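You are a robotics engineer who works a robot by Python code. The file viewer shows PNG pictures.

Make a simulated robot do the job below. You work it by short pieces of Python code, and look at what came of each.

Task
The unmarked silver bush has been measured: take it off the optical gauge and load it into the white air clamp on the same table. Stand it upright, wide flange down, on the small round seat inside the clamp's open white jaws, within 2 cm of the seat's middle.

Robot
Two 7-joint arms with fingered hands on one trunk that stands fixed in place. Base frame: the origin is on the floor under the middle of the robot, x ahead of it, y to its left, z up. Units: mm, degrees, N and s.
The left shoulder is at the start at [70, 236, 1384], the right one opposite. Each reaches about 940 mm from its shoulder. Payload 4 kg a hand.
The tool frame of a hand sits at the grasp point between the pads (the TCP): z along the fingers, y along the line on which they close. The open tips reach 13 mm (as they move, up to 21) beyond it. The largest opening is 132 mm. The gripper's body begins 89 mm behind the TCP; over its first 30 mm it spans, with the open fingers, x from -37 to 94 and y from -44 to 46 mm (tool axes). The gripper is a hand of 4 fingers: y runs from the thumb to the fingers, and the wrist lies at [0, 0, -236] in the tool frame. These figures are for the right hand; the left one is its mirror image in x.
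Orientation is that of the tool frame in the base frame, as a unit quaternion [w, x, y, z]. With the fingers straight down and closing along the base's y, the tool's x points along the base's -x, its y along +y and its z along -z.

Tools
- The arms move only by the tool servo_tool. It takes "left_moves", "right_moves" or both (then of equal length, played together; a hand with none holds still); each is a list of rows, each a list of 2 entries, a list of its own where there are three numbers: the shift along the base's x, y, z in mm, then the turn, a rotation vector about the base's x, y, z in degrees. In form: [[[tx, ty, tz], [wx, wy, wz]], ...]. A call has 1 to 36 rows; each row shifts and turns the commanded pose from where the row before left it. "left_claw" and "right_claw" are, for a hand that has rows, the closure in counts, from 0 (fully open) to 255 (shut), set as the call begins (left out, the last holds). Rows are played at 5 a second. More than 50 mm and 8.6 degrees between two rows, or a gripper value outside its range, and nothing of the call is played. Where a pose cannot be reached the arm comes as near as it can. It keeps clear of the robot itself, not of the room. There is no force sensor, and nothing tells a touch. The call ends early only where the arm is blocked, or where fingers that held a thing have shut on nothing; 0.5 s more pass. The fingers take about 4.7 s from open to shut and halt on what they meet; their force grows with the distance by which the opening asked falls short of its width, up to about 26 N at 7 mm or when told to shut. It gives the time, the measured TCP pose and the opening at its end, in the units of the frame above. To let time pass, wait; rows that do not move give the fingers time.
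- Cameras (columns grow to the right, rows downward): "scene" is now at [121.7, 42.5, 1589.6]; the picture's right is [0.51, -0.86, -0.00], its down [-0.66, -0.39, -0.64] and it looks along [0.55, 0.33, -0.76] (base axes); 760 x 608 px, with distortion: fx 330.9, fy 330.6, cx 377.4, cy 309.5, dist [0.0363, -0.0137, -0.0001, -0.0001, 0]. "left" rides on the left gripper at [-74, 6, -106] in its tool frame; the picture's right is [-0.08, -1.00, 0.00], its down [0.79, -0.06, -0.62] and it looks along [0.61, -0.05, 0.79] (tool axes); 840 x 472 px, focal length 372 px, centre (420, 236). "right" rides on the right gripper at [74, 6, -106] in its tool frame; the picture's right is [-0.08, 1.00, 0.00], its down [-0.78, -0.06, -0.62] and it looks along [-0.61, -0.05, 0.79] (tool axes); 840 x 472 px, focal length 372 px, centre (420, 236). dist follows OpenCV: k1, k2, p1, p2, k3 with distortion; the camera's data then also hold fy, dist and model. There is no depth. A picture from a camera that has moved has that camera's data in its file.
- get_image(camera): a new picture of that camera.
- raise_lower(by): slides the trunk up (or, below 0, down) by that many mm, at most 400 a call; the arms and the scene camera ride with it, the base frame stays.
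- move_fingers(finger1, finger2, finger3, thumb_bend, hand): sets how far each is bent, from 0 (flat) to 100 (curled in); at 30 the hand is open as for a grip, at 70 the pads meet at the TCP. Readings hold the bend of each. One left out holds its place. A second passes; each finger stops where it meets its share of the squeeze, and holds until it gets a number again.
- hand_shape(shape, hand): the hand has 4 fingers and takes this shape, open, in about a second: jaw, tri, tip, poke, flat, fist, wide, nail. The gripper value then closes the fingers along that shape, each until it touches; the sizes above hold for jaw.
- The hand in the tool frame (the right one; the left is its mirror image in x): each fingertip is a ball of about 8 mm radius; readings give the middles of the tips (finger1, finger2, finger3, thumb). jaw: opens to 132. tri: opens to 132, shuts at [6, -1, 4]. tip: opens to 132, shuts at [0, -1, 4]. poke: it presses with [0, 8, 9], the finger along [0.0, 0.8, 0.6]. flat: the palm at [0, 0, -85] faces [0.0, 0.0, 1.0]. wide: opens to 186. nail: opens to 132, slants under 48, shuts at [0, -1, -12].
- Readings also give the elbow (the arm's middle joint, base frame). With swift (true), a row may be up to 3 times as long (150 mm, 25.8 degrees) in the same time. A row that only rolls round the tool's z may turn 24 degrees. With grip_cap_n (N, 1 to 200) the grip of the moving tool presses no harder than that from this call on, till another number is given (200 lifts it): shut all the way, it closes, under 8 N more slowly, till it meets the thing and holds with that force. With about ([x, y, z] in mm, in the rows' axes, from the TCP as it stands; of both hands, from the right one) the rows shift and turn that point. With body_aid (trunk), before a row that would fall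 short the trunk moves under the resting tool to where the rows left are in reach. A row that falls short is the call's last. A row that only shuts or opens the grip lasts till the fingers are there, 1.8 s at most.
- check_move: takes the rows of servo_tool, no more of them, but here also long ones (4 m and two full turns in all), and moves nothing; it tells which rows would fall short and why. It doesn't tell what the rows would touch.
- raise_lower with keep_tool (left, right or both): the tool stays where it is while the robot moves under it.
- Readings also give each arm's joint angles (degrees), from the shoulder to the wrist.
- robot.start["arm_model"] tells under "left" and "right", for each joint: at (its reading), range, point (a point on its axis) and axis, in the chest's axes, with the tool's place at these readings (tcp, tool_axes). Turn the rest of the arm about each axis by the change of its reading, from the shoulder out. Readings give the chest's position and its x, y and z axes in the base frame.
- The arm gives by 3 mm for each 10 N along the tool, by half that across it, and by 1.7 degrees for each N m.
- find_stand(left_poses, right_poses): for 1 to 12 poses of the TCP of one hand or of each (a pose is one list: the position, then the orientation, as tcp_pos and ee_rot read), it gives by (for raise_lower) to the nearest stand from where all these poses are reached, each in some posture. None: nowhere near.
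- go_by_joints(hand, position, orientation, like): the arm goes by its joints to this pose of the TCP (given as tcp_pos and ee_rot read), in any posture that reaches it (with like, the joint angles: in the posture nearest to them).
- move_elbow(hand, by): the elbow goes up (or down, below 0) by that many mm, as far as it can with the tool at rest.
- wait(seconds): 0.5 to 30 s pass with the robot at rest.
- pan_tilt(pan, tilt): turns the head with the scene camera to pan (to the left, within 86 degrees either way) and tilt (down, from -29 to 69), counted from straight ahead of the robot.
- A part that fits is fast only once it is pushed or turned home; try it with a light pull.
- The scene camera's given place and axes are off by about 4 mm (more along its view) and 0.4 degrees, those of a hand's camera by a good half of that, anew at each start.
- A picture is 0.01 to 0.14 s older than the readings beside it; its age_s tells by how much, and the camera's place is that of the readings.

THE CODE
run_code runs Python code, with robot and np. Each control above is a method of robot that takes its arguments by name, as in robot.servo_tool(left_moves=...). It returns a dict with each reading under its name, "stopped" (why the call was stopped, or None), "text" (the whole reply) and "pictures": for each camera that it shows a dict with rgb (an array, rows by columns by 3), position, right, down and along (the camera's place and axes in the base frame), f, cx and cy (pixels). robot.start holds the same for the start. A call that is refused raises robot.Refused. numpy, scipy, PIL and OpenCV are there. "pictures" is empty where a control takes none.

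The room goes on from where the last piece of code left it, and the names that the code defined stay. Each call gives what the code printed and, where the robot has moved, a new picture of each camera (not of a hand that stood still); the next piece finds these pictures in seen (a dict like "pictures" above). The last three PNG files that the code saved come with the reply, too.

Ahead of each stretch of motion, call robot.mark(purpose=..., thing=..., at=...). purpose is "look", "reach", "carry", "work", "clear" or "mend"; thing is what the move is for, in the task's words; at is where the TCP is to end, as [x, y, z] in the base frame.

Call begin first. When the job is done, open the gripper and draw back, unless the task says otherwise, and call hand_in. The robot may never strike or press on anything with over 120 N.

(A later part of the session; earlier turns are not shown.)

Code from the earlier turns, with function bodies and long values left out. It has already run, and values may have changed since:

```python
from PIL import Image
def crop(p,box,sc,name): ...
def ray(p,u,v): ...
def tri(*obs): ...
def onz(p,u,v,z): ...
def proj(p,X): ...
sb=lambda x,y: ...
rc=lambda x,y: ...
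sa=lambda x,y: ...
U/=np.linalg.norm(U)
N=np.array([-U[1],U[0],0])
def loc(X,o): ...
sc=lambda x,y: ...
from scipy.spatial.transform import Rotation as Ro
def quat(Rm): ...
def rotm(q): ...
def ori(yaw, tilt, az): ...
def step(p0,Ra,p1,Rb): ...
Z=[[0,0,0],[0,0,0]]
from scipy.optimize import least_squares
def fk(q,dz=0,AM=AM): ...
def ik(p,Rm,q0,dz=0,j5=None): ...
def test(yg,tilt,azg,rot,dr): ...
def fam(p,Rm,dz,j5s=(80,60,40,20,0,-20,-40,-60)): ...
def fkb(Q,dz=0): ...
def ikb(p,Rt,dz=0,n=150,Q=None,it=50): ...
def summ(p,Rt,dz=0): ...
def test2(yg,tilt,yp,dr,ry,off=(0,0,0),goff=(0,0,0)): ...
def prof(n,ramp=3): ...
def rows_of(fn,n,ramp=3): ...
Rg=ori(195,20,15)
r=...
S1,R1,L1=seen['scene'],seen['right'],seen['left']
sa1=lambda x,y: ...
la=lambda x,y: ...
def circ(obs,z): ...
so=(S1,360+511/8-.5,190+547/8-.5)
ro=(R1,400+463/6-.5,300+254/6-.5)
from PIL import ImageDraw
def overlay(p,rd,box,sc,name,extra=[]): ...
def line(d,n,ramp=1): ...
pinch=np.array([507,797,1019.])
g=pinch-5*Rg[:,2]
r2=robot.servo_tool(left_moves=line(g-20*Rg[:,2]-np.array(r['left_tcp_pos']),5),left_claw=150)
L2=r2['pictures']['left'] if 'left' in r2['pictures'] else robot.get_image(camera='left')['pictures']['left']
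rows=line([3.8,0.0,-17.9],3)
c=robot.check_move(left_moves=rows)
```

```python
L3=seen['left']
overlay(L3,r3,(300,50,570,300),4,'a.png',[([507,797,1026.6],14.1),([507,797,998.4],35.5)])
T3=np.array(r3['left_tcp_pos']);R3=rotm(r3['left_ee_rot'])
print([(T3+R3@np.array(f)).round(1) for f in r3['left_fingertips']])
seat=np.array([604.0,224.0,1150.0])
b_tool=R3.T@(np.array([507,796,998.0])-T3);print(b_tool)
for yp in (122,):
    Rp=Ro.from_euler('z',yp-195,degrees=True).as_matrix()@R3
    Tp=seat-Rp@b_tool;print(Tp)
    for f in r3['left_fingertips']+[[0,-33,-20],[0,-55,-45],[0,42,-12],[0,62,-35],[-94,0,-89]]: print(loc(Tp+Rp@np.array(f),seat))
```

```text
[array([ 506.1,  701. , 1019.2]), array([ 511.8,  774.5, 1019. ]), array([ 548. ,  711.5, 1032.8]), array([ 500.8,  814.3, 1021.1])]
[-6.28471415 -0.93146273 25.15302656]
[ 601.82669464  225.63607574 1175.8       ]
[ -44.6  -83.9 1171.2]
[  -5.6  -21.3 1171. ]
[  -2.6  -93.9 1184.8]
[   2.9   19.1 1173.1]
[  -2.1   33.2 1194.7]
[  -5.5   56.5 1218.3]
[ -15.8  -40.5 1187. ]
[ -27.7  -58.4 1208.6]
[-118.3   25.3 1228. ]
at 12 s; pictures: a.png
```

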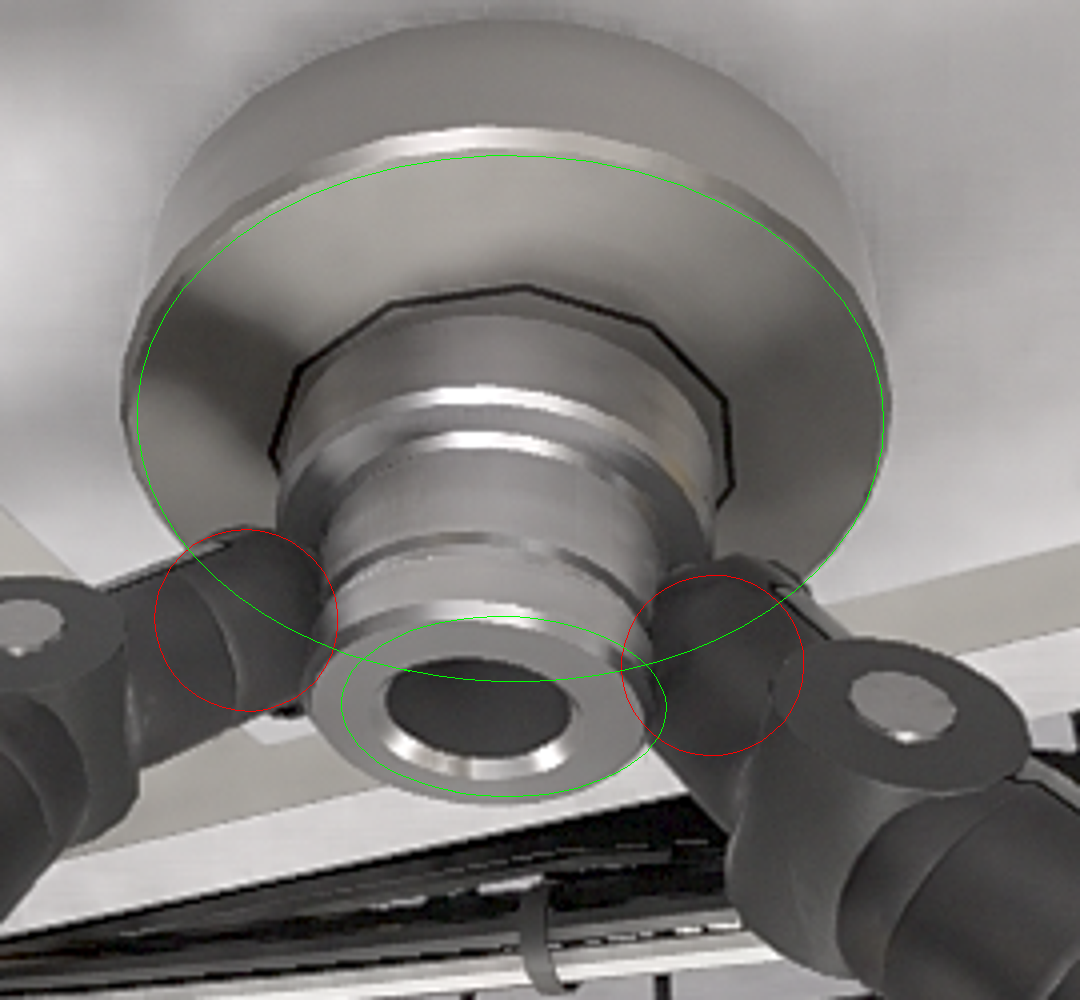

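```python
def bez(P,t):
    P=[np.array(x,float) for x in P]
    while len(P)>1: P=[a*(1-t)+b*t for a,b in zip(P[:-1],P[1:])]
    return P[0]
up=T3+[-25,-30,105]
lift=rows_of(lambda t:(bez([T3,T3+[0,0,55],up],t),R3),6,2)
ab=Tp+[0,0,55]
def carry_rows(a):
    return rows_of(lambda t:(bez([a,a+[-25,-50,130],ab+[-60,120,50],ab],t),Ro.from_euler('z',(yp-195)*t,degrees=True).as_matrix()@R3),19,3)
c=robot.check_move(left_moves=lift+carry_rows(up)+line([0,0,-58],4));print(c['text'])
if 'every row' in c['text']:
    robot.mark(purpose='carry',thing='silver bush to the seat of the air clamp',at=Tp.round(0).tolist())
    r4=robot.servo_tool(left_moves=lift)
    print({k:r4[k] for k in ('stopped','clock','left_tcp_pos','left_ee_rot','left_grip_width','left_fingertips','left_bend','left_joint angles')})
```

```text
max step 28.7 0.0
max step 44.4 4.6
every row is in reach
left fingertips at the last pose, as now bent (base frame): [[512.0, 198.0, 1168.0], [584.0, 214.0, 1169.0], [537.0, 162.0, 1183.0], [618.0, 236.0, 1171.0]]
{'stopped': None, 'clock': 13.9, 'left_tcp_pos': [478.2, 764.7, 1128.9], 'left_ee_rot': [-0.023, 0.976, 0.128, 0.172], 'left_grip_width': 24.0, 'left_fingertips': [[-22.4, 78.9, 4.1], [-0.4, 20.9, 6.0], [24.3, 77.9, 3.0], [0.2, -20.3, 3.0]], 'left_bend': [25.0, 62.0, 26.0, 63.0], 'left_joint angles': [127.9, 38.6, 122.4, 67.8, 47.1, 26.8, 79.5]}
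at 14 s; pictures: scene, left
```

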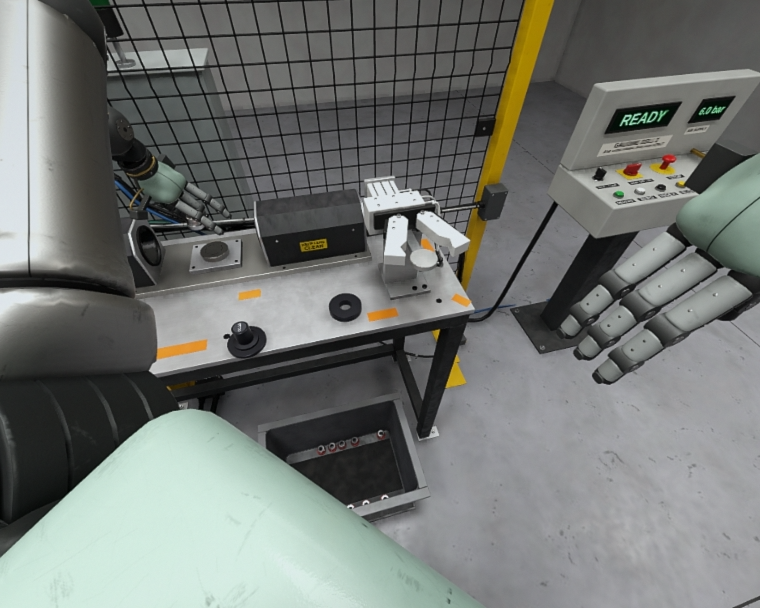

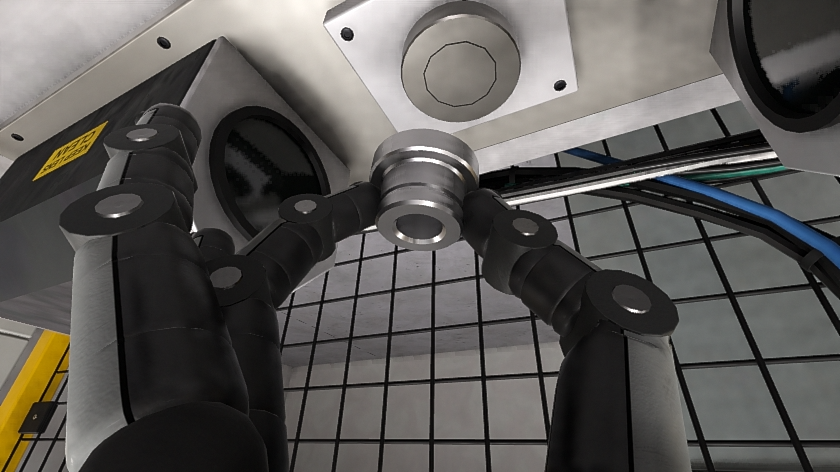

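```python
rows=carry_rows(up)
r5=robot.servo_tool(left_moves=rows)
print({k:r5[k] for k in ('stopped','clock','left_tcp_pos','left_ee_rot','left_grip_width','left_fingertips','left_bend','left_joint angles','right_tcp_pos','chest position')},ab)
```

```text
max step 44.4 4.6
{'stopped': None, 'clock': 18.8, 'left_tcp_pos': [599.7, 226.7, 1232.2], 'left_ee_rot': [0.087, 0.861, -0.477, 0.153], 'left_grip_width': 23.9, 'left_fingertips': [[-22.8, 77.9, 3.5], [-0.4, 20.9, 6.0], [22.8, 77.1, 2.5], [0.2, -20.3, 3.0]], 'left_bend': [26.0, 62.0, 27.0, 63.0], 'left_joint angles': [137.8, -16.5, 140.0, 96.2, 67.2, 25.5, 57.1], 'right_tcp_pos': [402.5, -74.9, 1354.9], 'chest position': [4.6, -0.1, 1383.8]} [ 601.82669464  225.63607574 1230.8       ]
at 19 s; pictures: scene, left
```

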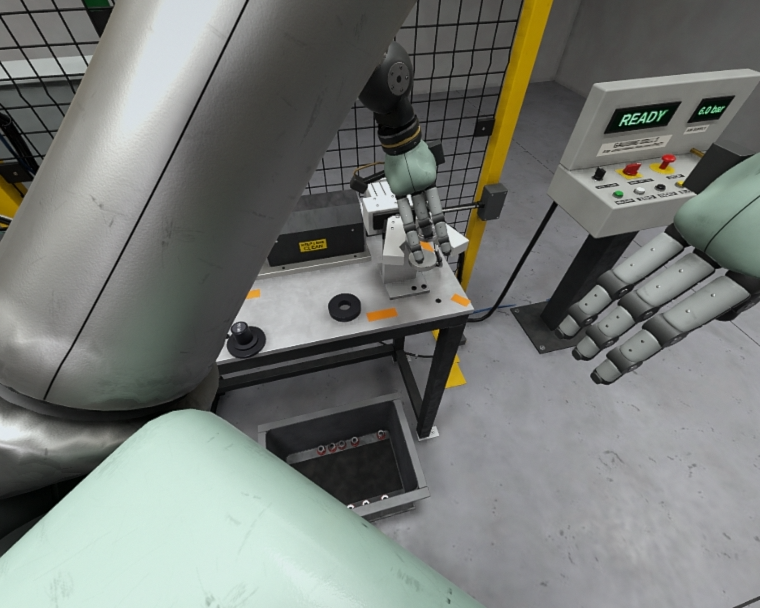

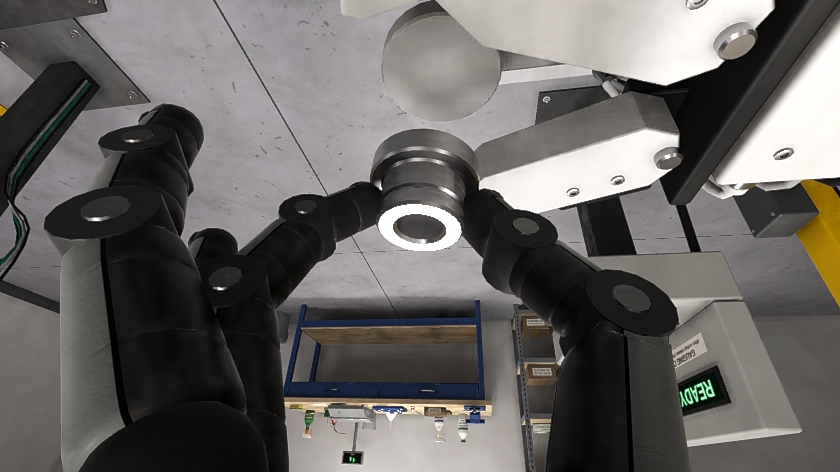

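```python
L5=seen['left'];R5=robot.get_image(camera='right')['pictures']['right']
overlay(L5,r5,(340,0,540,270),4,'a.png',[(seat,27.5)])
crop(R5,(400,290,560,450),6,'b.png')
print(tri(so,ro,rc(464,393),(L5,441,68)))
```

```text
(array([ 607.9,  227.2, 1145.5]), [2.7, 1.8, 0.4, 1.5])
at 19 s; pictures: a.png, b.png
```

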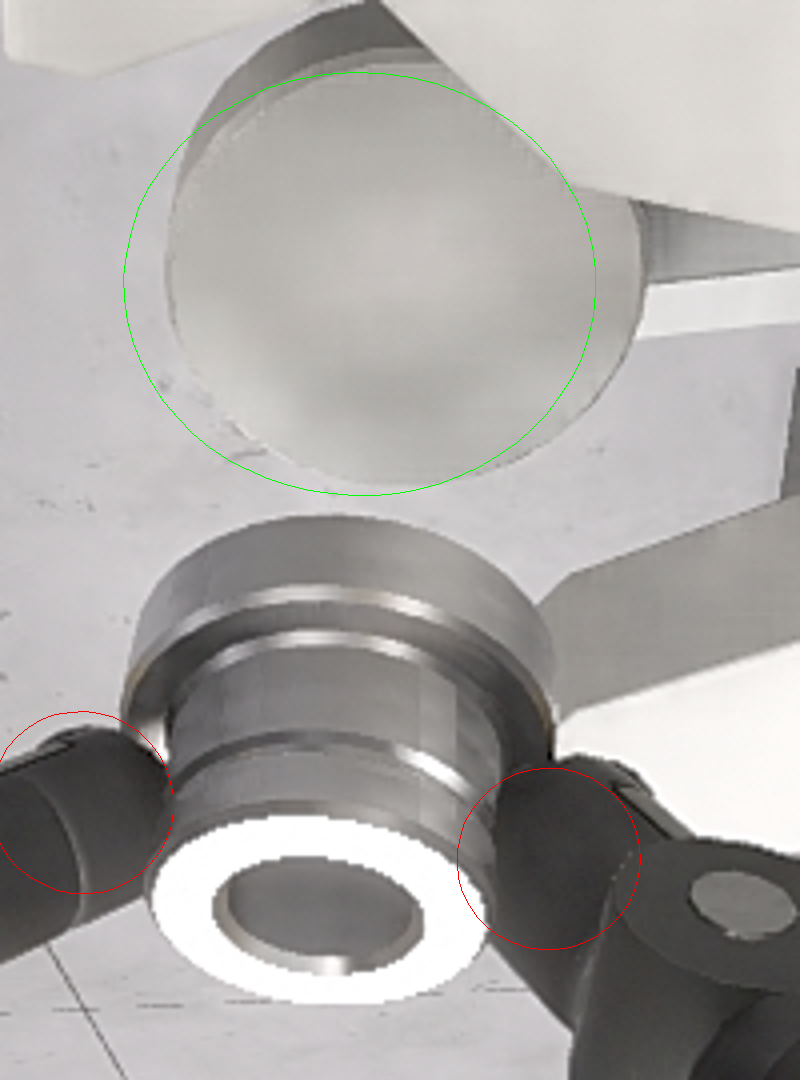

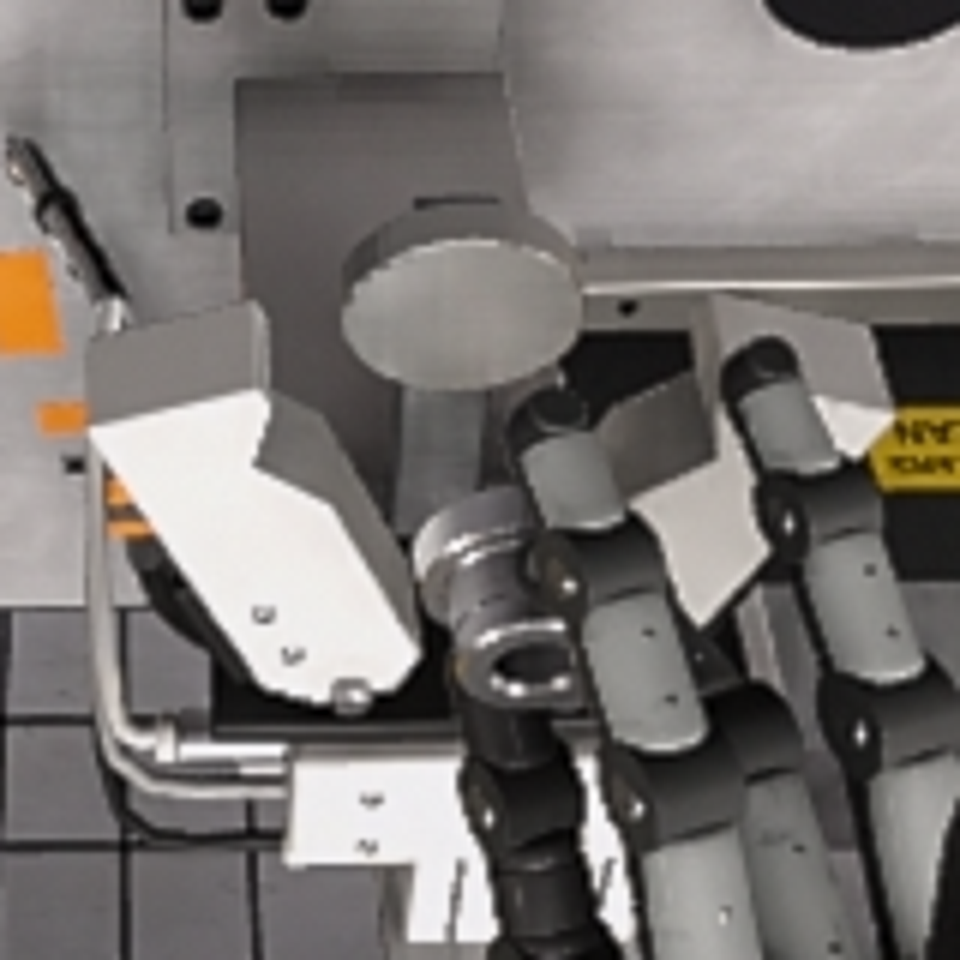

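```python
l5=lambda x,y:(L5,340+x/4-.5,y/4-.5)
r5c=lambda x,y:(R5,400+x/6-.5,290+y/6-.5)
l2=lambda x,y:(L2,300+x/4-.5,30+y/4-.5)
def cres(obs,c,n,rad):
    out=[]
    for o in obs:
        p,d=ray(*o);X=p+d*((c-p)@n)/(d@n);out.append(np.linalg.norm(X-c)-rad)
    return out
# model from the upright picture
up_=np.array([0,0,1.])
topo=[l2(*q) for q in [(330,640),(480,550),(630,645),(482,738)]];boto=[l2(*q) for q in [(480,277),(380,303),(320,365),(600,310),(665,390)]];flo=[l2(*q) for q in [(470,358),(288,490),(683,500)]]
f=least_squares(lambda x:cres(topo,np.array([x[0],x[1],1026.6]),up_,x[2])+cres(boto,np.array([x[0],x[1],x[3]]),up_,20)+cres(flo,np.array([x[0],x[1],x[4]]),up_,x[5]),[507,797,14,999,1009,20]);print(f.x.round(1),np.round(f.fun,1))
rt,zb=f.x[2],f.x[3];H=1026.6-zb
topo=[l5(*q) for q in [(152,895),(305,816),(487,930),(335,1004),(200,838),(430,852),(200,966),(450,982)]]
boto=[l5(*q) for q in [(335,516),(220,540),(150,600),(450,548),(525,610)]]
def res(x):
    c=x[:3];n=np.array([x[3],x[4],1]);n/=np.linalg.norm(n)
    return cres(topo,c+n*H,n,rt)+cres(boto,c,n,20)
f=least_squares(res,[602,225,1206,0,0]);print(f.x.round(3),np.round(f.fun,1))
bc=f.x[:3];bn=np.array([f.x[3],f.x[4],1]);bn/=np.linalg.norm(bn);print('tilt U,N',np.degrees(bn@U),np.degrees(bn@N))
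print('in right',(proj(R5,bc+bn*H)+.5-[400,290])*6,(proj(R5,bc)+.5-[400,290])*6)
se=[l5(*q) for q in [(175,270),(400,63),(640,260),(405,485),(250,115),(240,415),(570,425)]]
for z in (1143,1146,1149,1152): print(z,circ(se,z),circ([r5c(*q) for q in [(343,315),(463,240),(581,310),(460,389)]],z))
print(tri((L5,667,161),(R5,400+350/6-.5,290+697/6-.5)),tri((L5,573,192),r5c(263,614),rc(493,674)),tri((L5,617,180),r5c(292,656),rc(550,691)))
```

```text
[ 507.2  796.8   14.2  997.7 1008.7   20.1] [ 0.1 -0.   0.1 -0.2  0.3  0.1 -0.6 -0.  -0.6 -0.  -0.   0. ]
[ 6.04132e+02  2.22959e+02  1.20640e+03 -5.90000e-02  3.00000e-03] [ 0.4  0.1  0.5 -0.4  0.1 -0.2 -0.2  0.6  0.1  0.   0.2 -0.4 -0.3]
tilt U,N -2.4844115018252895 -2.2654411303173485
in right [530.91564961 675.6760488 ] [503.78507571 543.7903676 ]
1143 (array([610.6, 225. ]), np.float64(56.4), np.float64(0.42)) (array([611.7, 230.1]), np.float64(55.8), np.float64(0.34))
1146 (array([609.3, 226.6]), np.float64(55.3), np.float64(0.41)) (array([609.2, 226.7]), np.float64(55.2), np.float64(0.34))
1149 (array([608. , 228.2]), np.float64(54.3), np.float64(0.4)) (array([606.8, 223.4]), np.float64(54.7), np.float64(0.34))
1152 (array([606.7, 229.8]), np.float64(53.3), np.float64(0.39)) (array([604.3, 220. ]), np.float64(54.2), np.float64(0.33))
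(array([ 696. ,  276.4, 1186.3]), [1.5, 1.5]) (array([ 685.8,  236.7, 1183.7]), [1.6, 0.8, 0.9]) (array([ 694.3,  255.1, 1183.8]), [1.4, 0.8, 0.6])
at 19 s; pictures: none, as the robot has not moved
```

```python
seat=np.array([609.2,226.7,1146.0])
T5=np.array(r5['left_tcp_pos']);Rr5=rotm(r5['left_ee_rot'])
w=np.cross(bn,[0,0,1]);d=seat-bc
def fn(t):
    k=1-(1-t)**2;Rk=Ro.from_rotvec(w*k).as_matrix()
    return bc+d*np.array([k,k,t])+Rk@(T5-bc),Rk@Rr5
rows=rows_of(fn,8,3);print(fn(1)[0])
c=robot.check_move(left_moves=rows);print(c['text'])
if 'every row' in c['text']:
    robot.mark(purpose='carry',thing='silver bush onto the seat of the air clamp',at=fn(1)[0].round(0).tolist())
    r6=robot.servo_tool(left_moves=rows)
    print({k:r6[k] for k in ('stopped','clock','left_tcp_pos','left_ee_rot','left_grip_width','left_fingertips','left_bend','left_joint angles')})
    L6=robot.get_image(camera='left')['pictures']['left'];R6=robot.get_image(camera='right')['pictures']['right']
    overlay(L6,r6,(300,50,570,300),4,'a.png',[(seat,27.5),(seat,20),(seat+[0,0,H],14.2)])
    crop(R6,(400,290,560,450),6,'b.png')
```

```text
max step 12.2 0.8
[ 606.28626981  230.35593356 1172.02735358]
every row is in reach
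left fingertips at the last pose, as now bent (base frame): [[530.0, 206.0, 1164.0], [590.0, 218.0, 1167.0], [554.0, 170.0, 1179.0], [625.0, 240.0, 1168.0]]
{'stopped': None, 'clock': 20.7, 'left_tcp_pos': [607.6, 230.7, 1173.8], 'left_ee_rot': [0.096, 0.865, -0.475, 0.128], 'left_grip_width': 24.6, 'left_fingertips': [[-22.8, 77.9, 3.5], [0.3, 21.2, 5.0], [22.8, 77.1, 2.5], [-0.2, -20.8, 2.6]], 'left_bend': [26.0, 62.0, 27.0, 63.0], 'left_joint angles': [130.3, -15.1, 140.9, 92.7, 64.9, 23.7, 56.9]}
at 21 s; pictures: scene, left, a.png, b.png
```

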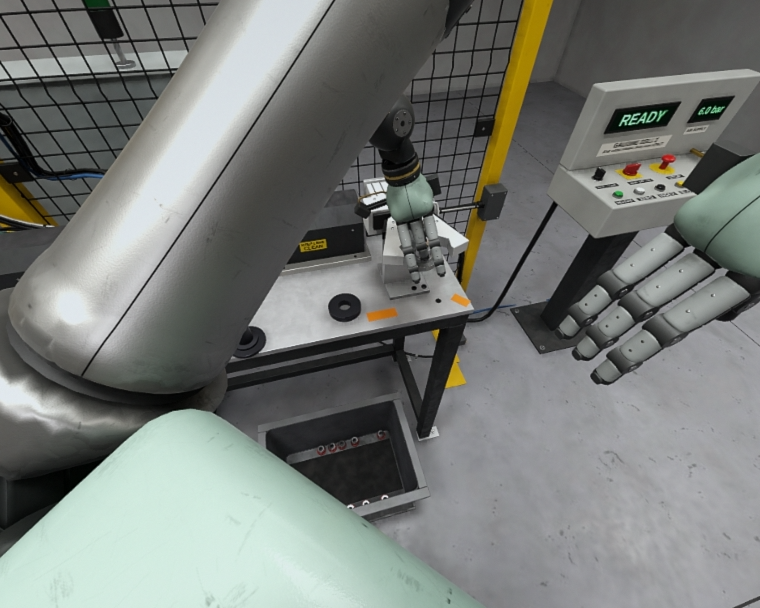

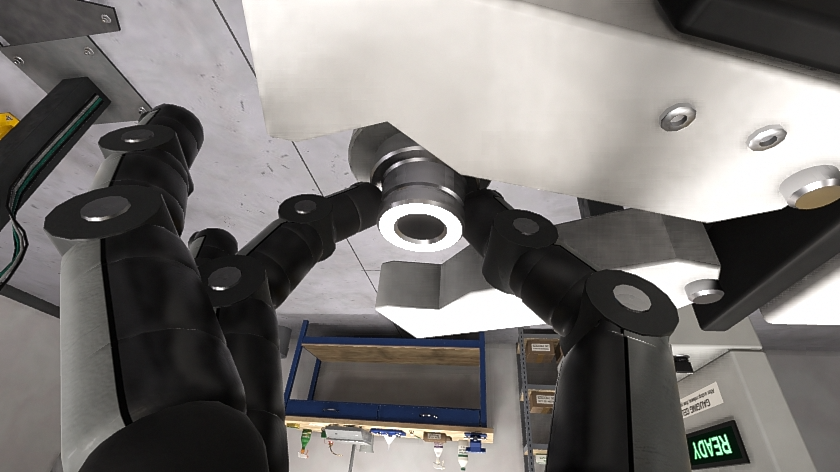

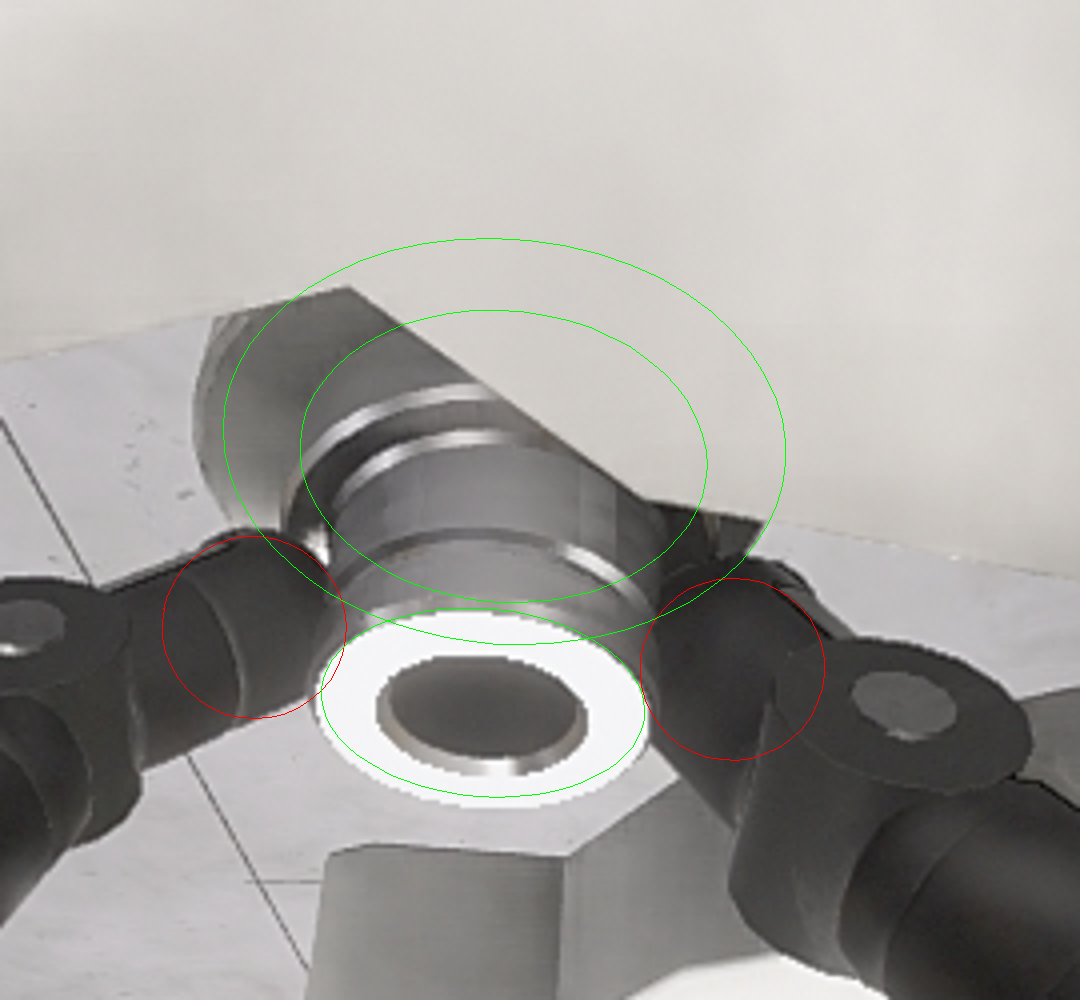

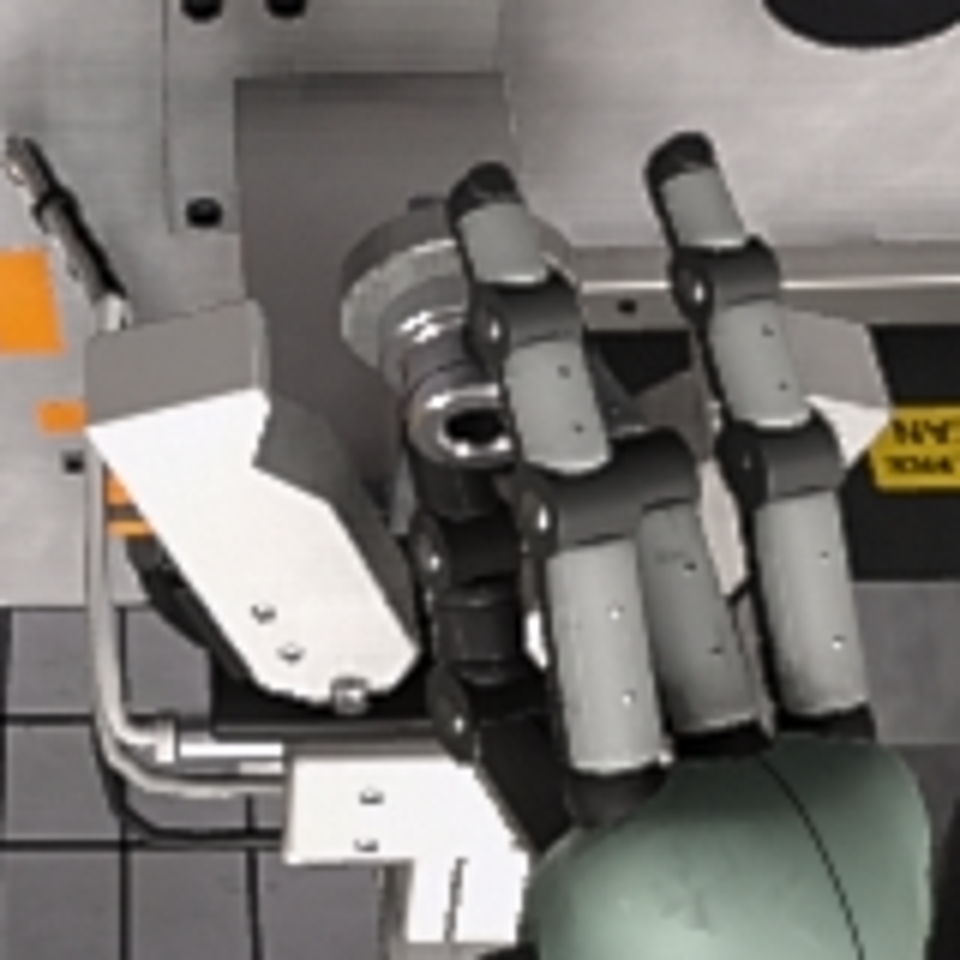

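```python
T6=np.array(r6['left_tcp_pos']);Rr6=rotm(r6['left_ee_rot'])
end=T6+[-70,70,140]
back=rows_of(lambda t:(bez([T6,T6+[0,0,70],T6+[0,0,120],end],t),Rr6),8,2)
c=robot.check_move(left_moves=back);print(c['text'])
robot.mark(purpose='clear',thing='silver bush on the seat of the air clamp',at=end.round(0).tolist())
r7=robot.servo_tool(left_moves=[Z],left_claw=163)
print({k:r7[k] for k in ('stopped','clock','left_tcp_pos','left_grip_width','left_fingertips','left_bend')})
```

```text
max step 32.8 0.0
every row is in reach
left fingertips at the last pose, as now bent (base frame): [[460.0, 276.0, 1304.0], [520.0, 288.0, 1308.0], [484.0, 240.0, 1319.0], [555.0, 311.0, 1307.0]]
{'stopped': None, 'clock': 22.4, 'left_tcp_pos': [608.7, 230.9, 1169.7], 'left_grip_width': 48.3, 'left_fingertips': [[-23.1, 102.0, -12.1], [-0.4, 32.2, 6.3], [23.3, 102.6, -11.3], [0.0, -33.9, 3.0]], 'left_bend': [2.0, 55.0, 2.0, 55.0]}
at 22 s; pictures: scene, left
```

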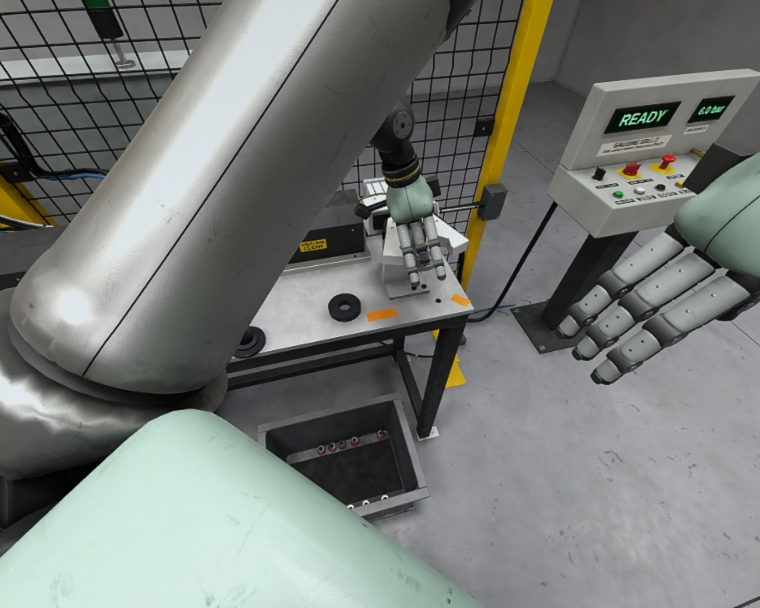

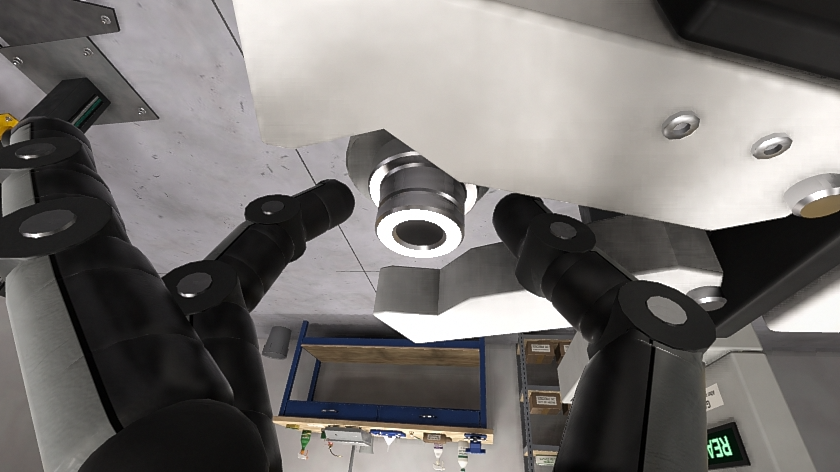

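```python
r8=robot.servo_tool(left_moves=back,left_claw=0)
print({k:r8[k] for k in ('stopped','clock','left_tcp_pos','left_grip_width','left_bend')})
S8,R8,L8=[robot.get_image(camera=k)['pictures'][k] for k in ('scene','right','left')]
crop(S8,(380,215,470,295),10,'a.png');crop(R8,(430,305,530,385),10,'b.png')
```

```text
{'stopped': None, 'clock': 24.7, 'left_tcp_pos': [538.4, 300.0, 1312.0], 'left_grip_width': 132.0, 'left_bend': [1.0, 30.0, 2.0, 30.0]}
at 25 s; pictures: scene, left, a.png, b.png
```

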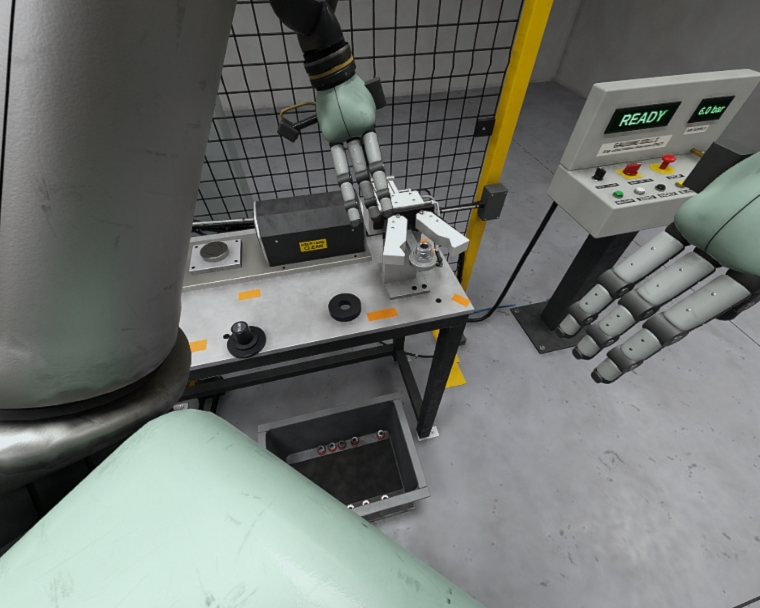

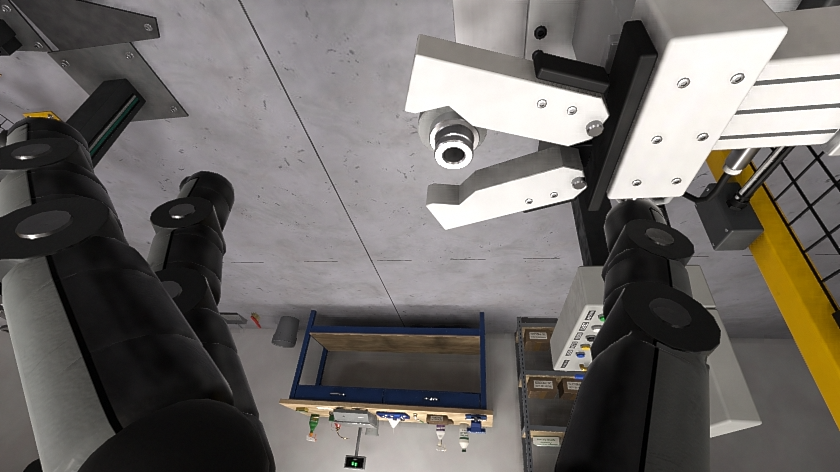

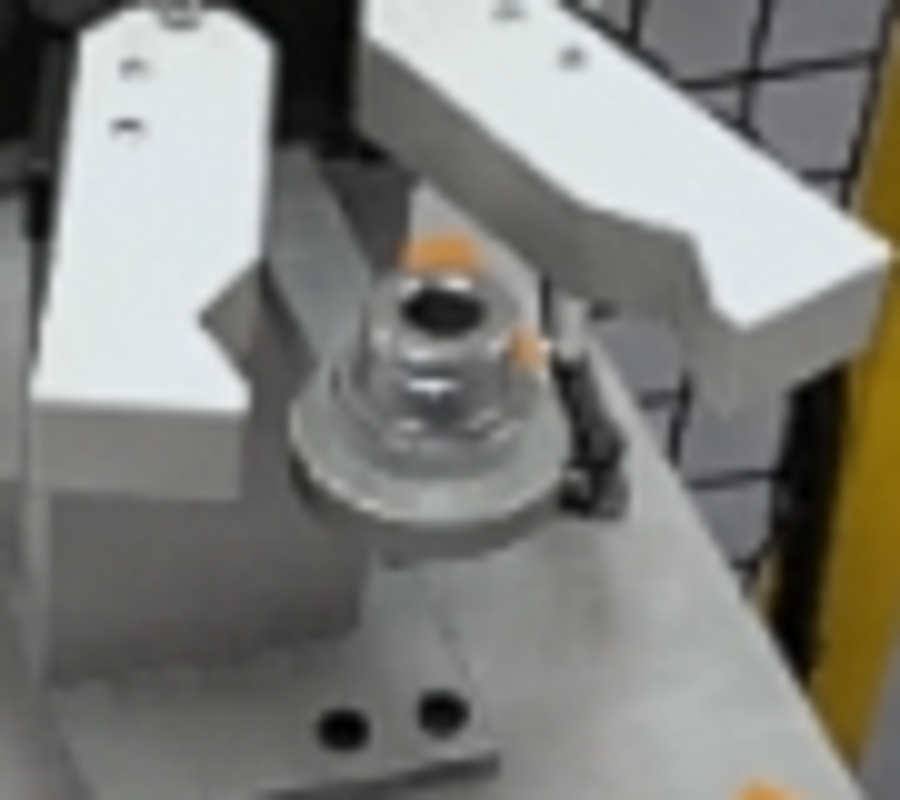

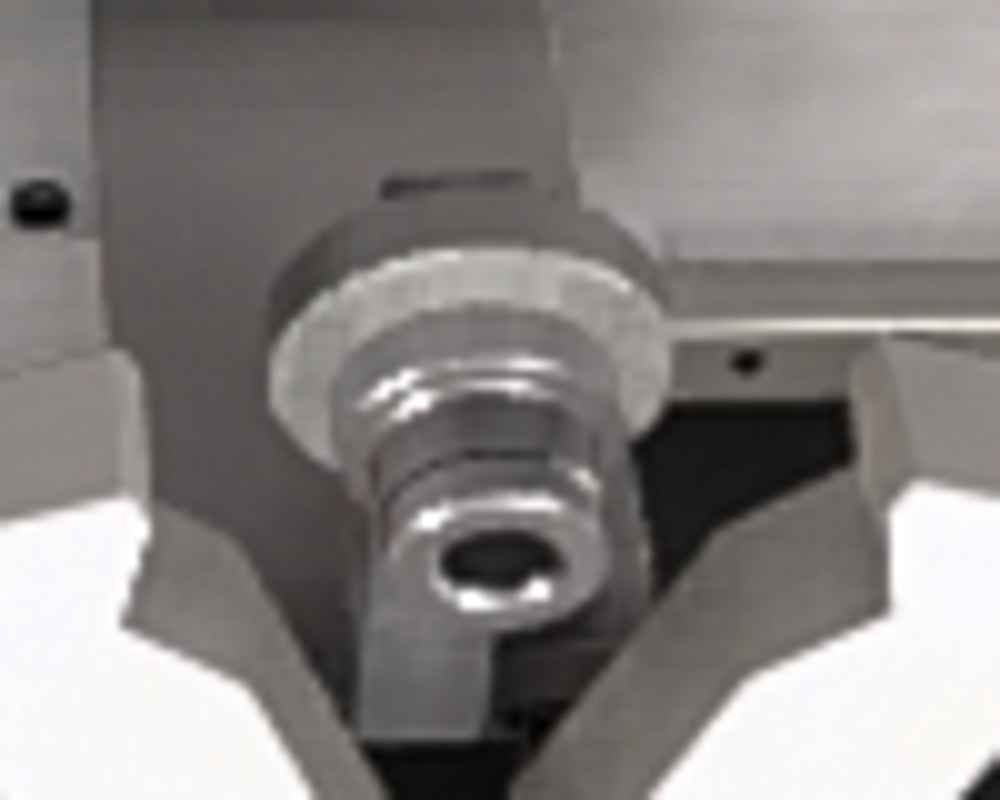

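```python
q8=lambda x,y:(R8,430+x/10-.5,305+y/10-.5)
a=circ([q8(*q) for q in [(270,385),(470,250),(668,365),(330,465),(640,435)]],1147)
b=circ([q8(*q) for q in [(333,405),(475,306),(615,385),(375,340),(575,335)]],1147)
print(a,b,np.linalg.norm(a[0]-b[0]))
print(tri(q8(498,565),(L8,454,154),(S8,380+44.2-.5,215+30.5-.5)))
```

```text
(array([610.2, 226.9]), np.float64(54.9), np.float64(0.47)) (array([612.9, 230.1]), np.float64(38.4), np.float64(0.46)) 4.1868842830916115
(array([ 612.1,  228.3, 1174. ]), [0.9, 0.6, 1.2])
at 25 s; pictures: none, as the robot has not moved
```

Request:
hand_in()

```text
Handed in.
```

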